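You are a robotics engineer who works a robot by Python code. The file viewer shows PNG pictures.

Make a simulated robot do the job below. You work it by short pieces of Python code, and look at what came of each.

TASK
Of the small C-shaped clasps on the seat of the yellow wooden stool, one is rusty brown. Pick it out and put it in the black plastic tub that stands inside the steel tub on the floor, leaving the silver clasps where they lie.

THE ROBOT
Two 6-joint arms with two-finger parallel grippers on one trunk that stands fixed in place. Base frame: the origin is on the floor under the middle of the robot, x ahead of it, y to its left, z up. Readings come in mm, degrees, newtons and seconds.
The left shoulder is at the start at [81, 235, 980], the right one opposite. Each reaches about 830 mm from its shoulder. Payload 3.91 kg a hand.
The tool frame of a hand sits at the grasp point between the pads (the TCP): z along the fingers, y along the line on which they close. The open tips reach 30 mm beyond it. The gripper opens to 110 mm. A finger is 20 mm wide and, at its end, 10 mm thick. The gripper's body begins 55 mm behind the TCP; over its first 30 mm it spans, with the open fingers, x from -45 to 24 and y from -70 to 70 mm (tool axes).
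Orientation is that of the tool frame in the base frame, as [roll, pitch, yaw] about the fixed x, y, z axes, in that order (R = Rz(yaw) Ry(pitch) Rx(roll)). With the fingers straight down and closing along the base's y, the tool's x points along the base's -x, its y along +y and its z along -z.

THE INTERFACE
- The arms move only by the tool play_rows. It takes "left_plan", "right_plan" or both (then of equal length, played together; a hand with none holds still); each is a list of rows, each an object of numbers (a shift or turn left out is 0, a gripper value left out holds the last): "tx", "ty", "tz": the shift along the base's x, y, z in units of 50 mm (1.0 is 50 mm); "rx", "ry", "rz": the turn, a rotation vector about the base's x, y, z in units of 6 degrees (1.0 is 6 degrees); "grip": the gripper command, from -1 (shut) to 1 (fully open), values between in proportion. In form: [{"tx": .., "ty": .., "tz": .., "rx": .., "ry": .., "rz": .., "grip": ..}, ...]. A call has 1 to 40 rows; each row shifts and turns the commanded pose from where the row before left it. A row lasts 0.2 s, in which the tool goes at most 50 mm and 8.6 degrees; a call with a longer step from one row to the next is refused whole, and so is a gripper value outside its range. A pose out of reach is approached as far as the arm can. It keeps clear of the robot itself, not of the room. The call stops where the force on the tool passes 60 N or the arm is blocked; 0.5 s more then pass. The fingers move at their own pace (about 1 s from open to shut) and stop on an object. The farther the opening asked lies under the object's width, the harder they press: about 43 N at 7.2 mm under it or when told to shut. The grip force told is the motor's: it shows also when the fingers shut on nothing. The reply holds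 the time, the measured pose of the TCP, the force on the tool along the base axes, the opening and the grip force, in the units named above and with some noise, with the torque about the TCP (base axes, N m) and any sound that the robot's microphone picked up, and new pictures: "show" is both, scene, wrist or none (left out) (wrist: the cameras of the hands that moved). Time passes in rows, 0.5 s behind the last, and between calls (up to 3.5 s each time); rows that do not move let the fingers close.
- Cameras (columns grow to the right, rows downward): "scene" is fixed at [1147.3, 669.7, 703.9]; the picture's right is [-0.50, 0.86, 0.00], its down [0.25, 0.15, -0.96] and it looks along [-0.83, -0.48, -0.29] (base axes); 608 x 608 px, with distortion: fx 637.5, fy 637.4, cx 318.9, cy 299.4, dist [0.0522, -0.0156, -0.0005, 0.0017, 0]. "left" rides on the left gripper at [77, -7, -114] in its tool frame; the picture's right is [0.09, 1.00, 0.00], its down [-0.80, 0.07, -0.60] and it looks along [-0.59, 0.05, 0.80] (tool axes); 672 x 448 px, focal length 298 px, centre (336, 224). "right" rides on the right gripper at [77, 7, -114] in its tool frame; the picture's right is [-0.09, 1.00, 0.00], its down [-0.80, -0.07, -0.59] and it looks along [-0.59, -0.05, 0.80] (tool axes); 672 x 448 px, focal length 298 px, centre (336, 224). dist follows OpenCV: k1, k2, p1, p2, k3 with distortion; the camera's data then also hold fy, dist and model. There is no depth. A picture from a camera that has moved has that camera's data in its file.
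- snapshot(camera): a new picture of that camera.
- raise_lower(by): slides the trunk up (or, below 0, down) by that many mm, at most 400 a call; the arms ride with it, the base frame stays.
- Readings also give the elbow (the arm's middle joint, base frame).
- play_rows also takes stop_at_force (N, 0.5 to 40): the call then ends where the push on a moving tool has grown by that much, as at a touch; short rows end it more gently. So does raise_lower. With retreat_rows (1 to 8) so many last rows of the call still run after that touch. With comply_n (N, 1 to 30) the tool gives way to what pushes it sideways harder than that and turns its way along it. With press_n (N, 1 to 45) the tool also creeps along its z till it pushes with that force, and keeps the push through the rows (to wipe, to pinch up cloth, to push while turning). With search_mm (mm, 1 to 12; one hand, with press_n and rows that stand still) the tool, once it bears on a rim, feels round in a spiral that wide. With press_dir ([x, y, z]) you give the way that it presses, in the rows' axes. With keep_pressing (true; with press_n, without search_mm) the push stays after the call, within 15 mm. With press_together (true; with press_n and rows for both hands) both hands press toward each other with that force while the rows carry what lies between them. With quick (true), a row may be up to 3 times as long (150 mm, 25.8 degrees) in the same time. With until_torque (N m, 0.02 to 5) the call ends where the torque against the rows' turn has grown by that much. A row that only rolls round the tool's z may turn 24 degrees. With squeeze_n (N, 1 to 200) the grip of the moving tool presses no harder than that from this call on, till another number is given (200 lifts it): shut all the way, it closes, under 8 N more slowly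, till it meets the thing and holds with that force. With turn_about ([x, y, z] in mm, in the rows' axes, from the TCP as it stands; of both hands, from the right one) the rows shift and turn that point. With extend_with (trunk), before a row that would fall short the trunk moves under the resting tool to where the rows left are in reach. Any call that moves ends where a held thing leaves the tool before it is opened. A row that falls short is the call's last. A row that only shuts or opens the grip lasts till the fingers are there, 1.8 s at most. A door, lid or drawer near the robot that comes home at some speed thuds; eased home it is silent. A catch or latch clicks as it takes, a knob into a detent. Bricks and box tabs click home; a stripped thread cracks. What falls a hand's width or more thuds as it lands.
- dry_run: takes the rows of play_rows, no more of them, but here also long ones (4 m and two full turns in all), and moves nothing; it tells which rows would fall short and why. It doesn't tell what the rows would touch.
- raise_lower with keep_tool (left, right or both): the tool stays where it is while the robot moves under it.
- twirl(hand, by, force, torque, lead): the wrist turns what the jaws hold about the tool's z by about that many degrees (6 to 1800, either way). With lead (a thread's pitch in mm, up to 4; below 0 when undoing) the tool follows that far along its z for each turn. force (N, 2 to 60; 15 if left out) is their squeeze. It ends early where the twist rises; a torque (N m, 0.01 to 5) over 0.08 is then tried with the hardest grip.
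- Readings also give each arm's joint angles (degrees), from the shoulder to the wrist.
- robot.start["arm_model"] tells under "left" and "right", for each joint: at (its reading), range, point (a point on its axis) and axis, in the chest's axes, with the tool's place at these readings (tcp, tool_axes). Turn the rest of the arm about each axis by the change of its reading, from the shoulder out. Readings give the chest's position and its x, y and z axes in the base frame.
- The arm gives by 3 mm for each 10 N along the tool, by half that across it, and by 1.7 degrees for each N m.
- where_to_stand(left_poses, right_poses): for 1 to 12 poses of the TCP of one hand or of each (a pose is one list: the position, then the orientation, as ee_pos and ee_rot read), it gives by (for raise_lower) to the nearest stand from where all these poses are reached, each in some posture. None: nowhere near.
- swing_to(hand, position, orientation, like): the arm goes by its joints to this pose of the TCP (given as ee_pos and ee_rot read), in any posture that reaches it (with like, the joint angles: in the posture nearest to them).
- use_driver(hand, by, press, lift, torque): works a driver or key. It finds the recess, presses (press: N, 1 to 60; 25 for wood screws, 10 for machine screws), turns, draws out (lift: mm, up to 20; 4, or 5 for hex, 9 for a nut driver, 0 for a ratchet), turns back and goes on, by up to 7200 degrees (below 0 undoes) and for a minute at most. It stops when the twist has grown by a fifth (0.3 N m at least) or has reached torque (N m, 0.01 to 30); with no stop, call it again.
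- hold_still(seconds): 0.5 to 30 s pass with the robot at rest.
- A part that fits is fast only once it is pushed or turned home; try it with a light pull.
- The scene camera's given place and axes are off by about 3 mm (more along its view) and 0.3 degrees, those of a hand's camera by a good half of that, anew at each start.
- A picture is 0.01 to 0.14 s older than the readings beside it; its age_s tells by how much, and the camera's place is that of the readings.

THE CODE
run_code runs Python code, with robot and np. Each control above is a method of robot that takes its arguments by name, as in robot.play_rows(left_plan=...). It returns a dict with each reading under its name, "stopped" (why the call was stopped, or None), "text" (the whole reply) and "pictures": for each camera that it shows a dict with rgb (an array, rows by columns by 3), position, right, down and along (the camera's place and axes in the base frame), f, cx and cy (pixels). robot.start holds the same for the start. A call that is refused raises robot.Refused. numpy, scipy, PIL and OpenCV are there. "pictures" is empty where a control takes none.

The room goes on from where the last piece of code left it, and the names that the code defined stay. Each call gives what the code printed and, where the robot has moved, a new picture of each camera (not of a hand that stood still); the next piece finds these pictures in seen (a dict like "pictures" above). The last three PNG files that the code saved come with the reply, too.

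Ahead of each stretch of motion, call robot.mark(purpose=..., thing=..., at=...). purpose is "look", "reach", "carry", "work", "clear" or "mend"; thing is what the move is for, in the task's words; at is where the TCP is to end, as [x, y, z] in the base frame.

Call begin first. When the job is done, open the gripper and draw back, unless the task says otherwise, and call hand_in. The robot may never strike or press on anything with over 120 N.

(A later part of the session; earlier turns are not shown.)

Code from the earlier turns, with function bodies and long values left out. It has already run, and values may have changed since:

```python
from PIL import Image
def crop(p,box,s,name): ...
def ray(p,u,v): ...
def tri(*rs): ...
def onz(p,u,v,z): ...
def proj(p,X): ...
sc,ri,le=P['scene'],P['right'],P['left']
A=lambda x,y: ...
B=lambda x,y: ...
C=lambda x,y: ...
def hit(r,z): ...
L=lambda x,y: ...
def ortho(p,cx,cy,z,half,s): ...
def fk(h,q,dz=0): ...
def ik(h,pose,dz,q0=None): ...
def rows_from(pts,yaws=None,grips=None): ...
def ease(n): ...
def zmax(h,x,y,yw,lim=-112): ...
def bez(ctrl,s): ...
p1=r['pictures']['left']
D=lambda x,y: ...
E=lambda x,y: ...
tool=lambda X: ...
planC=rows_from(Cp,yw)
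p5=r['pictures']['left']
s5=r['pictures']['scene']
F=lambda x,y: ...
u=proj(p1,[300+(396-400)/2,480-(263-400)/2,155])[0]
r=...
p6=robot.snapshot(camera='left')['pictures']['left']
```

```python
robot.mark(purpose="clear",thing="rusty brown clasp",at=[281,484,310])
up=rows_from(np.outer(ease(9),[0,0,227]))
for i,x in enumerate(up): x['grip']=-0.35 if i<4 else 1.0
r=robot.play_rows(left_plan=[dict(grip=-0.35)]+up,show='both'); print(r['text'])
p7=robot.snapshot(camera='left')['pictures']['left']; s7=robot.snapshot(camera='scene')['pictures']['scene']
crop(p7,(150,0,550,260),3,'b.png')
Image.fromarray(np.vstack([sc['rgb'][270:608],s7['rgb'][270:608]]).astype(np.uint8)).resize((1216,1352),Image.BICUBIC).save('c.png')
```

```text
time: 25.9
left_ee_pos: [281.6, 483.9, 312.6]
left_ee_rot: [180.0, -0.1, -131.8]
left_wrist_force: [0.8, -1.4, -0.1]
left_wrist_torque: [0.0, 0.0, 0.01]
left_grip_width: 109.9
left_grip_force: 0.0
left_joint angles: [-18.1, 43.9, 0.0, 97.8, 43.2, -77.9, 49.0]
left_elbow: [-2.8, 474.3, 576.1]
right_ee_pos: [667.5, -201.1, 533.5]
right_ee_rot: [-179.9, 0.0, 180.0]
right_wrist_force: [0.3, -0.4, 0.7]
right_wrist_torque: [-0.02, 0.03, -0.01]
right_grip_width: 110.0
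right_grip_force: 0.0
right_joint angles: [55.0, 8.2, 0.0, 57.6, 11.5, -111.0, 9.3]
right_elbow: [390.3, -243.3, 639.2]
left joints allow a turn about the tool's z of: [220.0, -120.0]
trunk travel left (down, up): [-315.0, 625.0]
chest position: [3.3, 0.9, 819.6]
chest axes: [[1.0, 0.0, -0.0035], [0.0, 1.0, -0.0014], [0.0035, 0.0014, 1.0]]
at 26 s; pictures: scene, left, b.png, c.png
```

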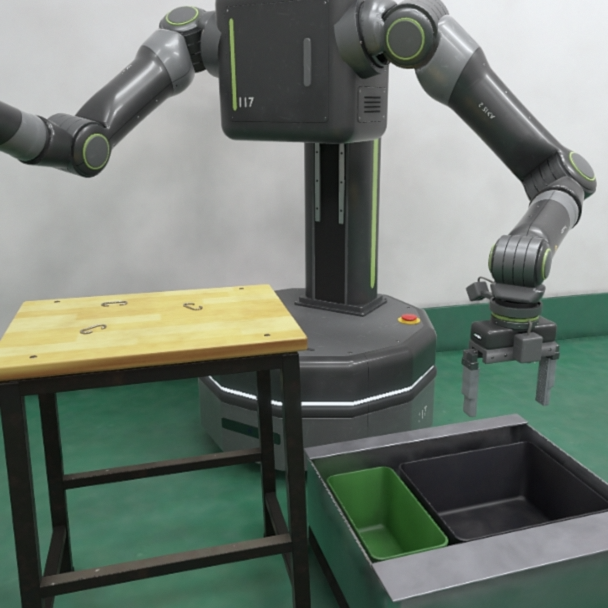

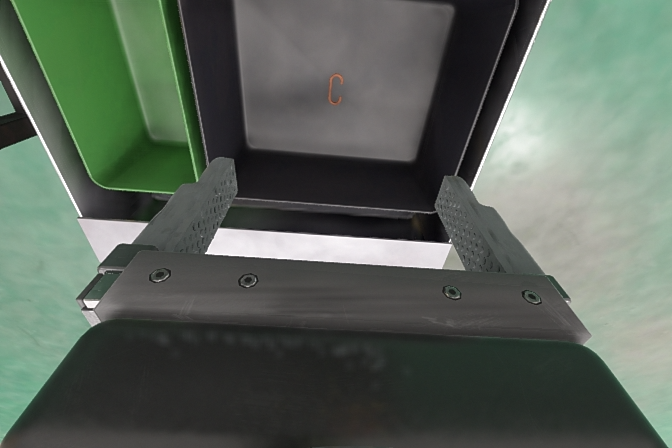

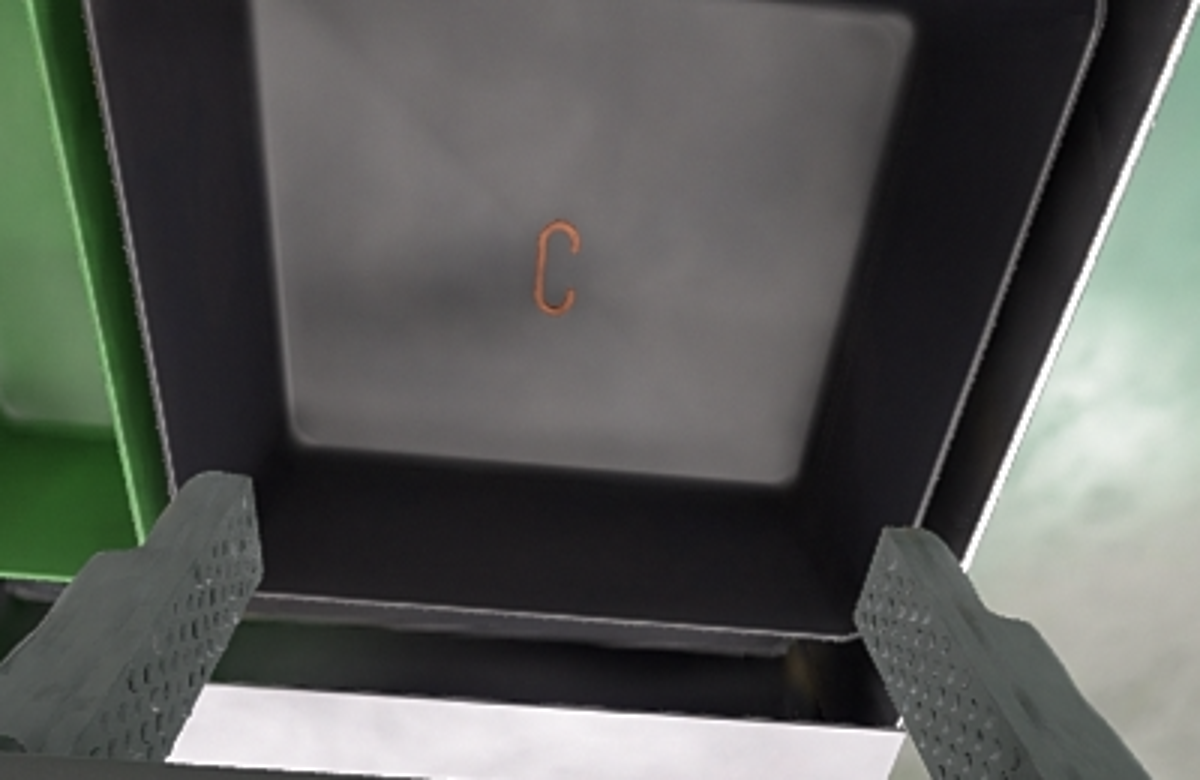

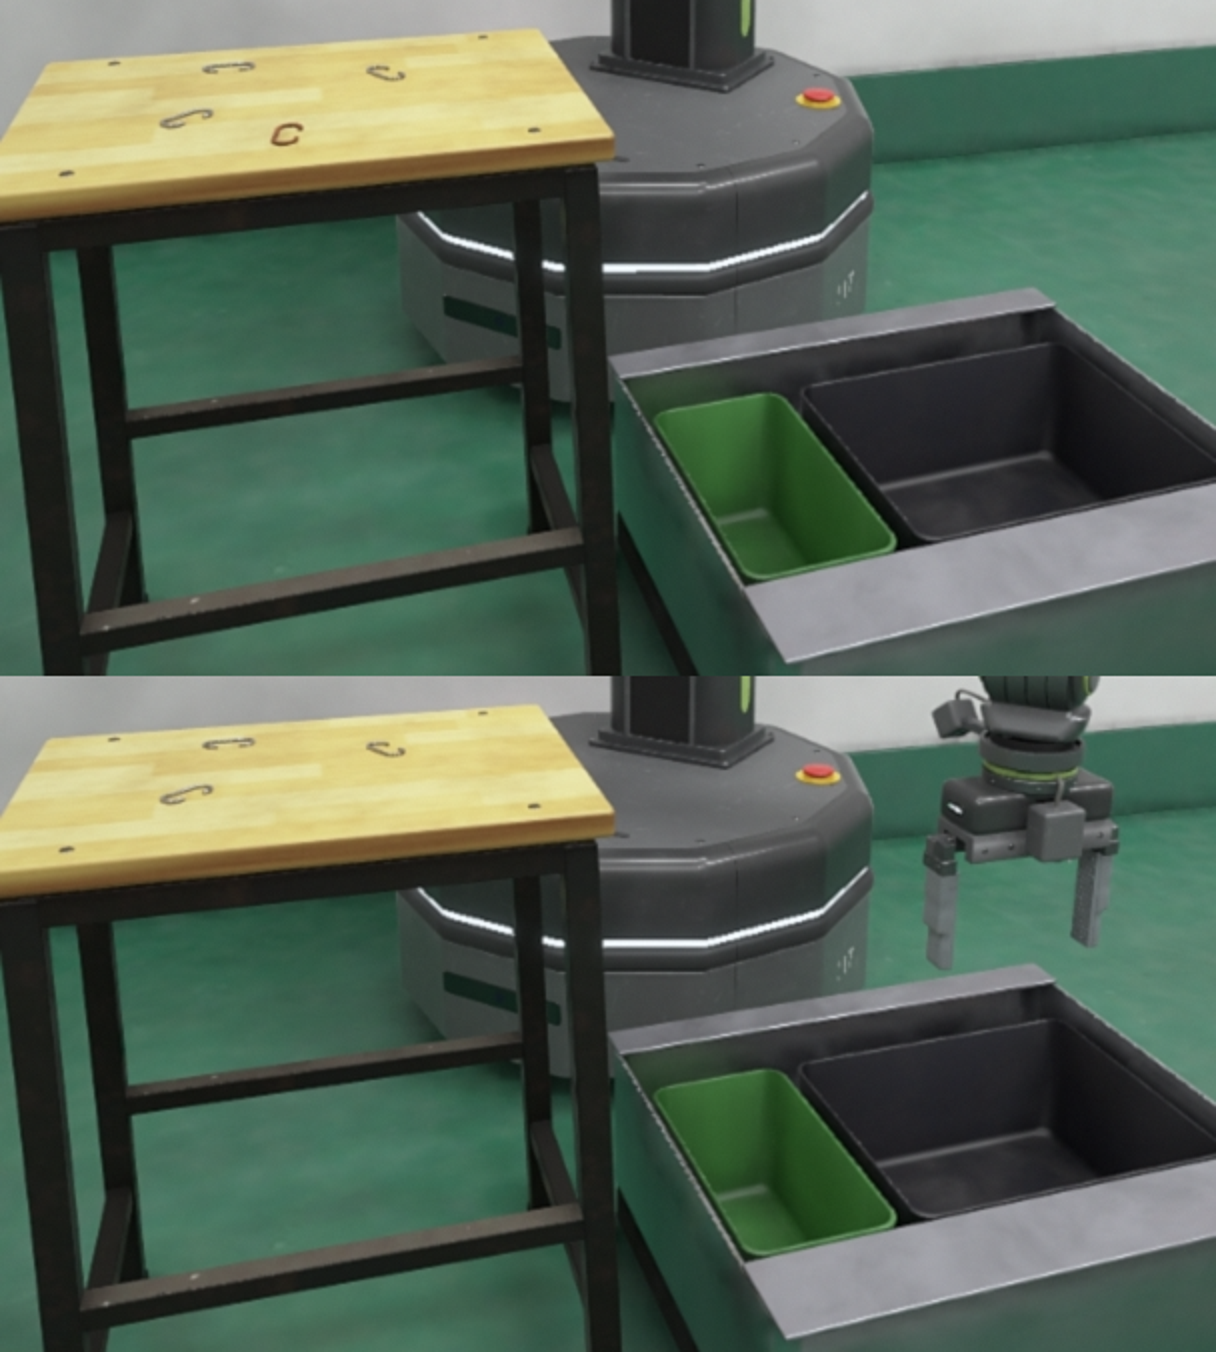

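Request:
hand_in()

```text
Handed in.
```

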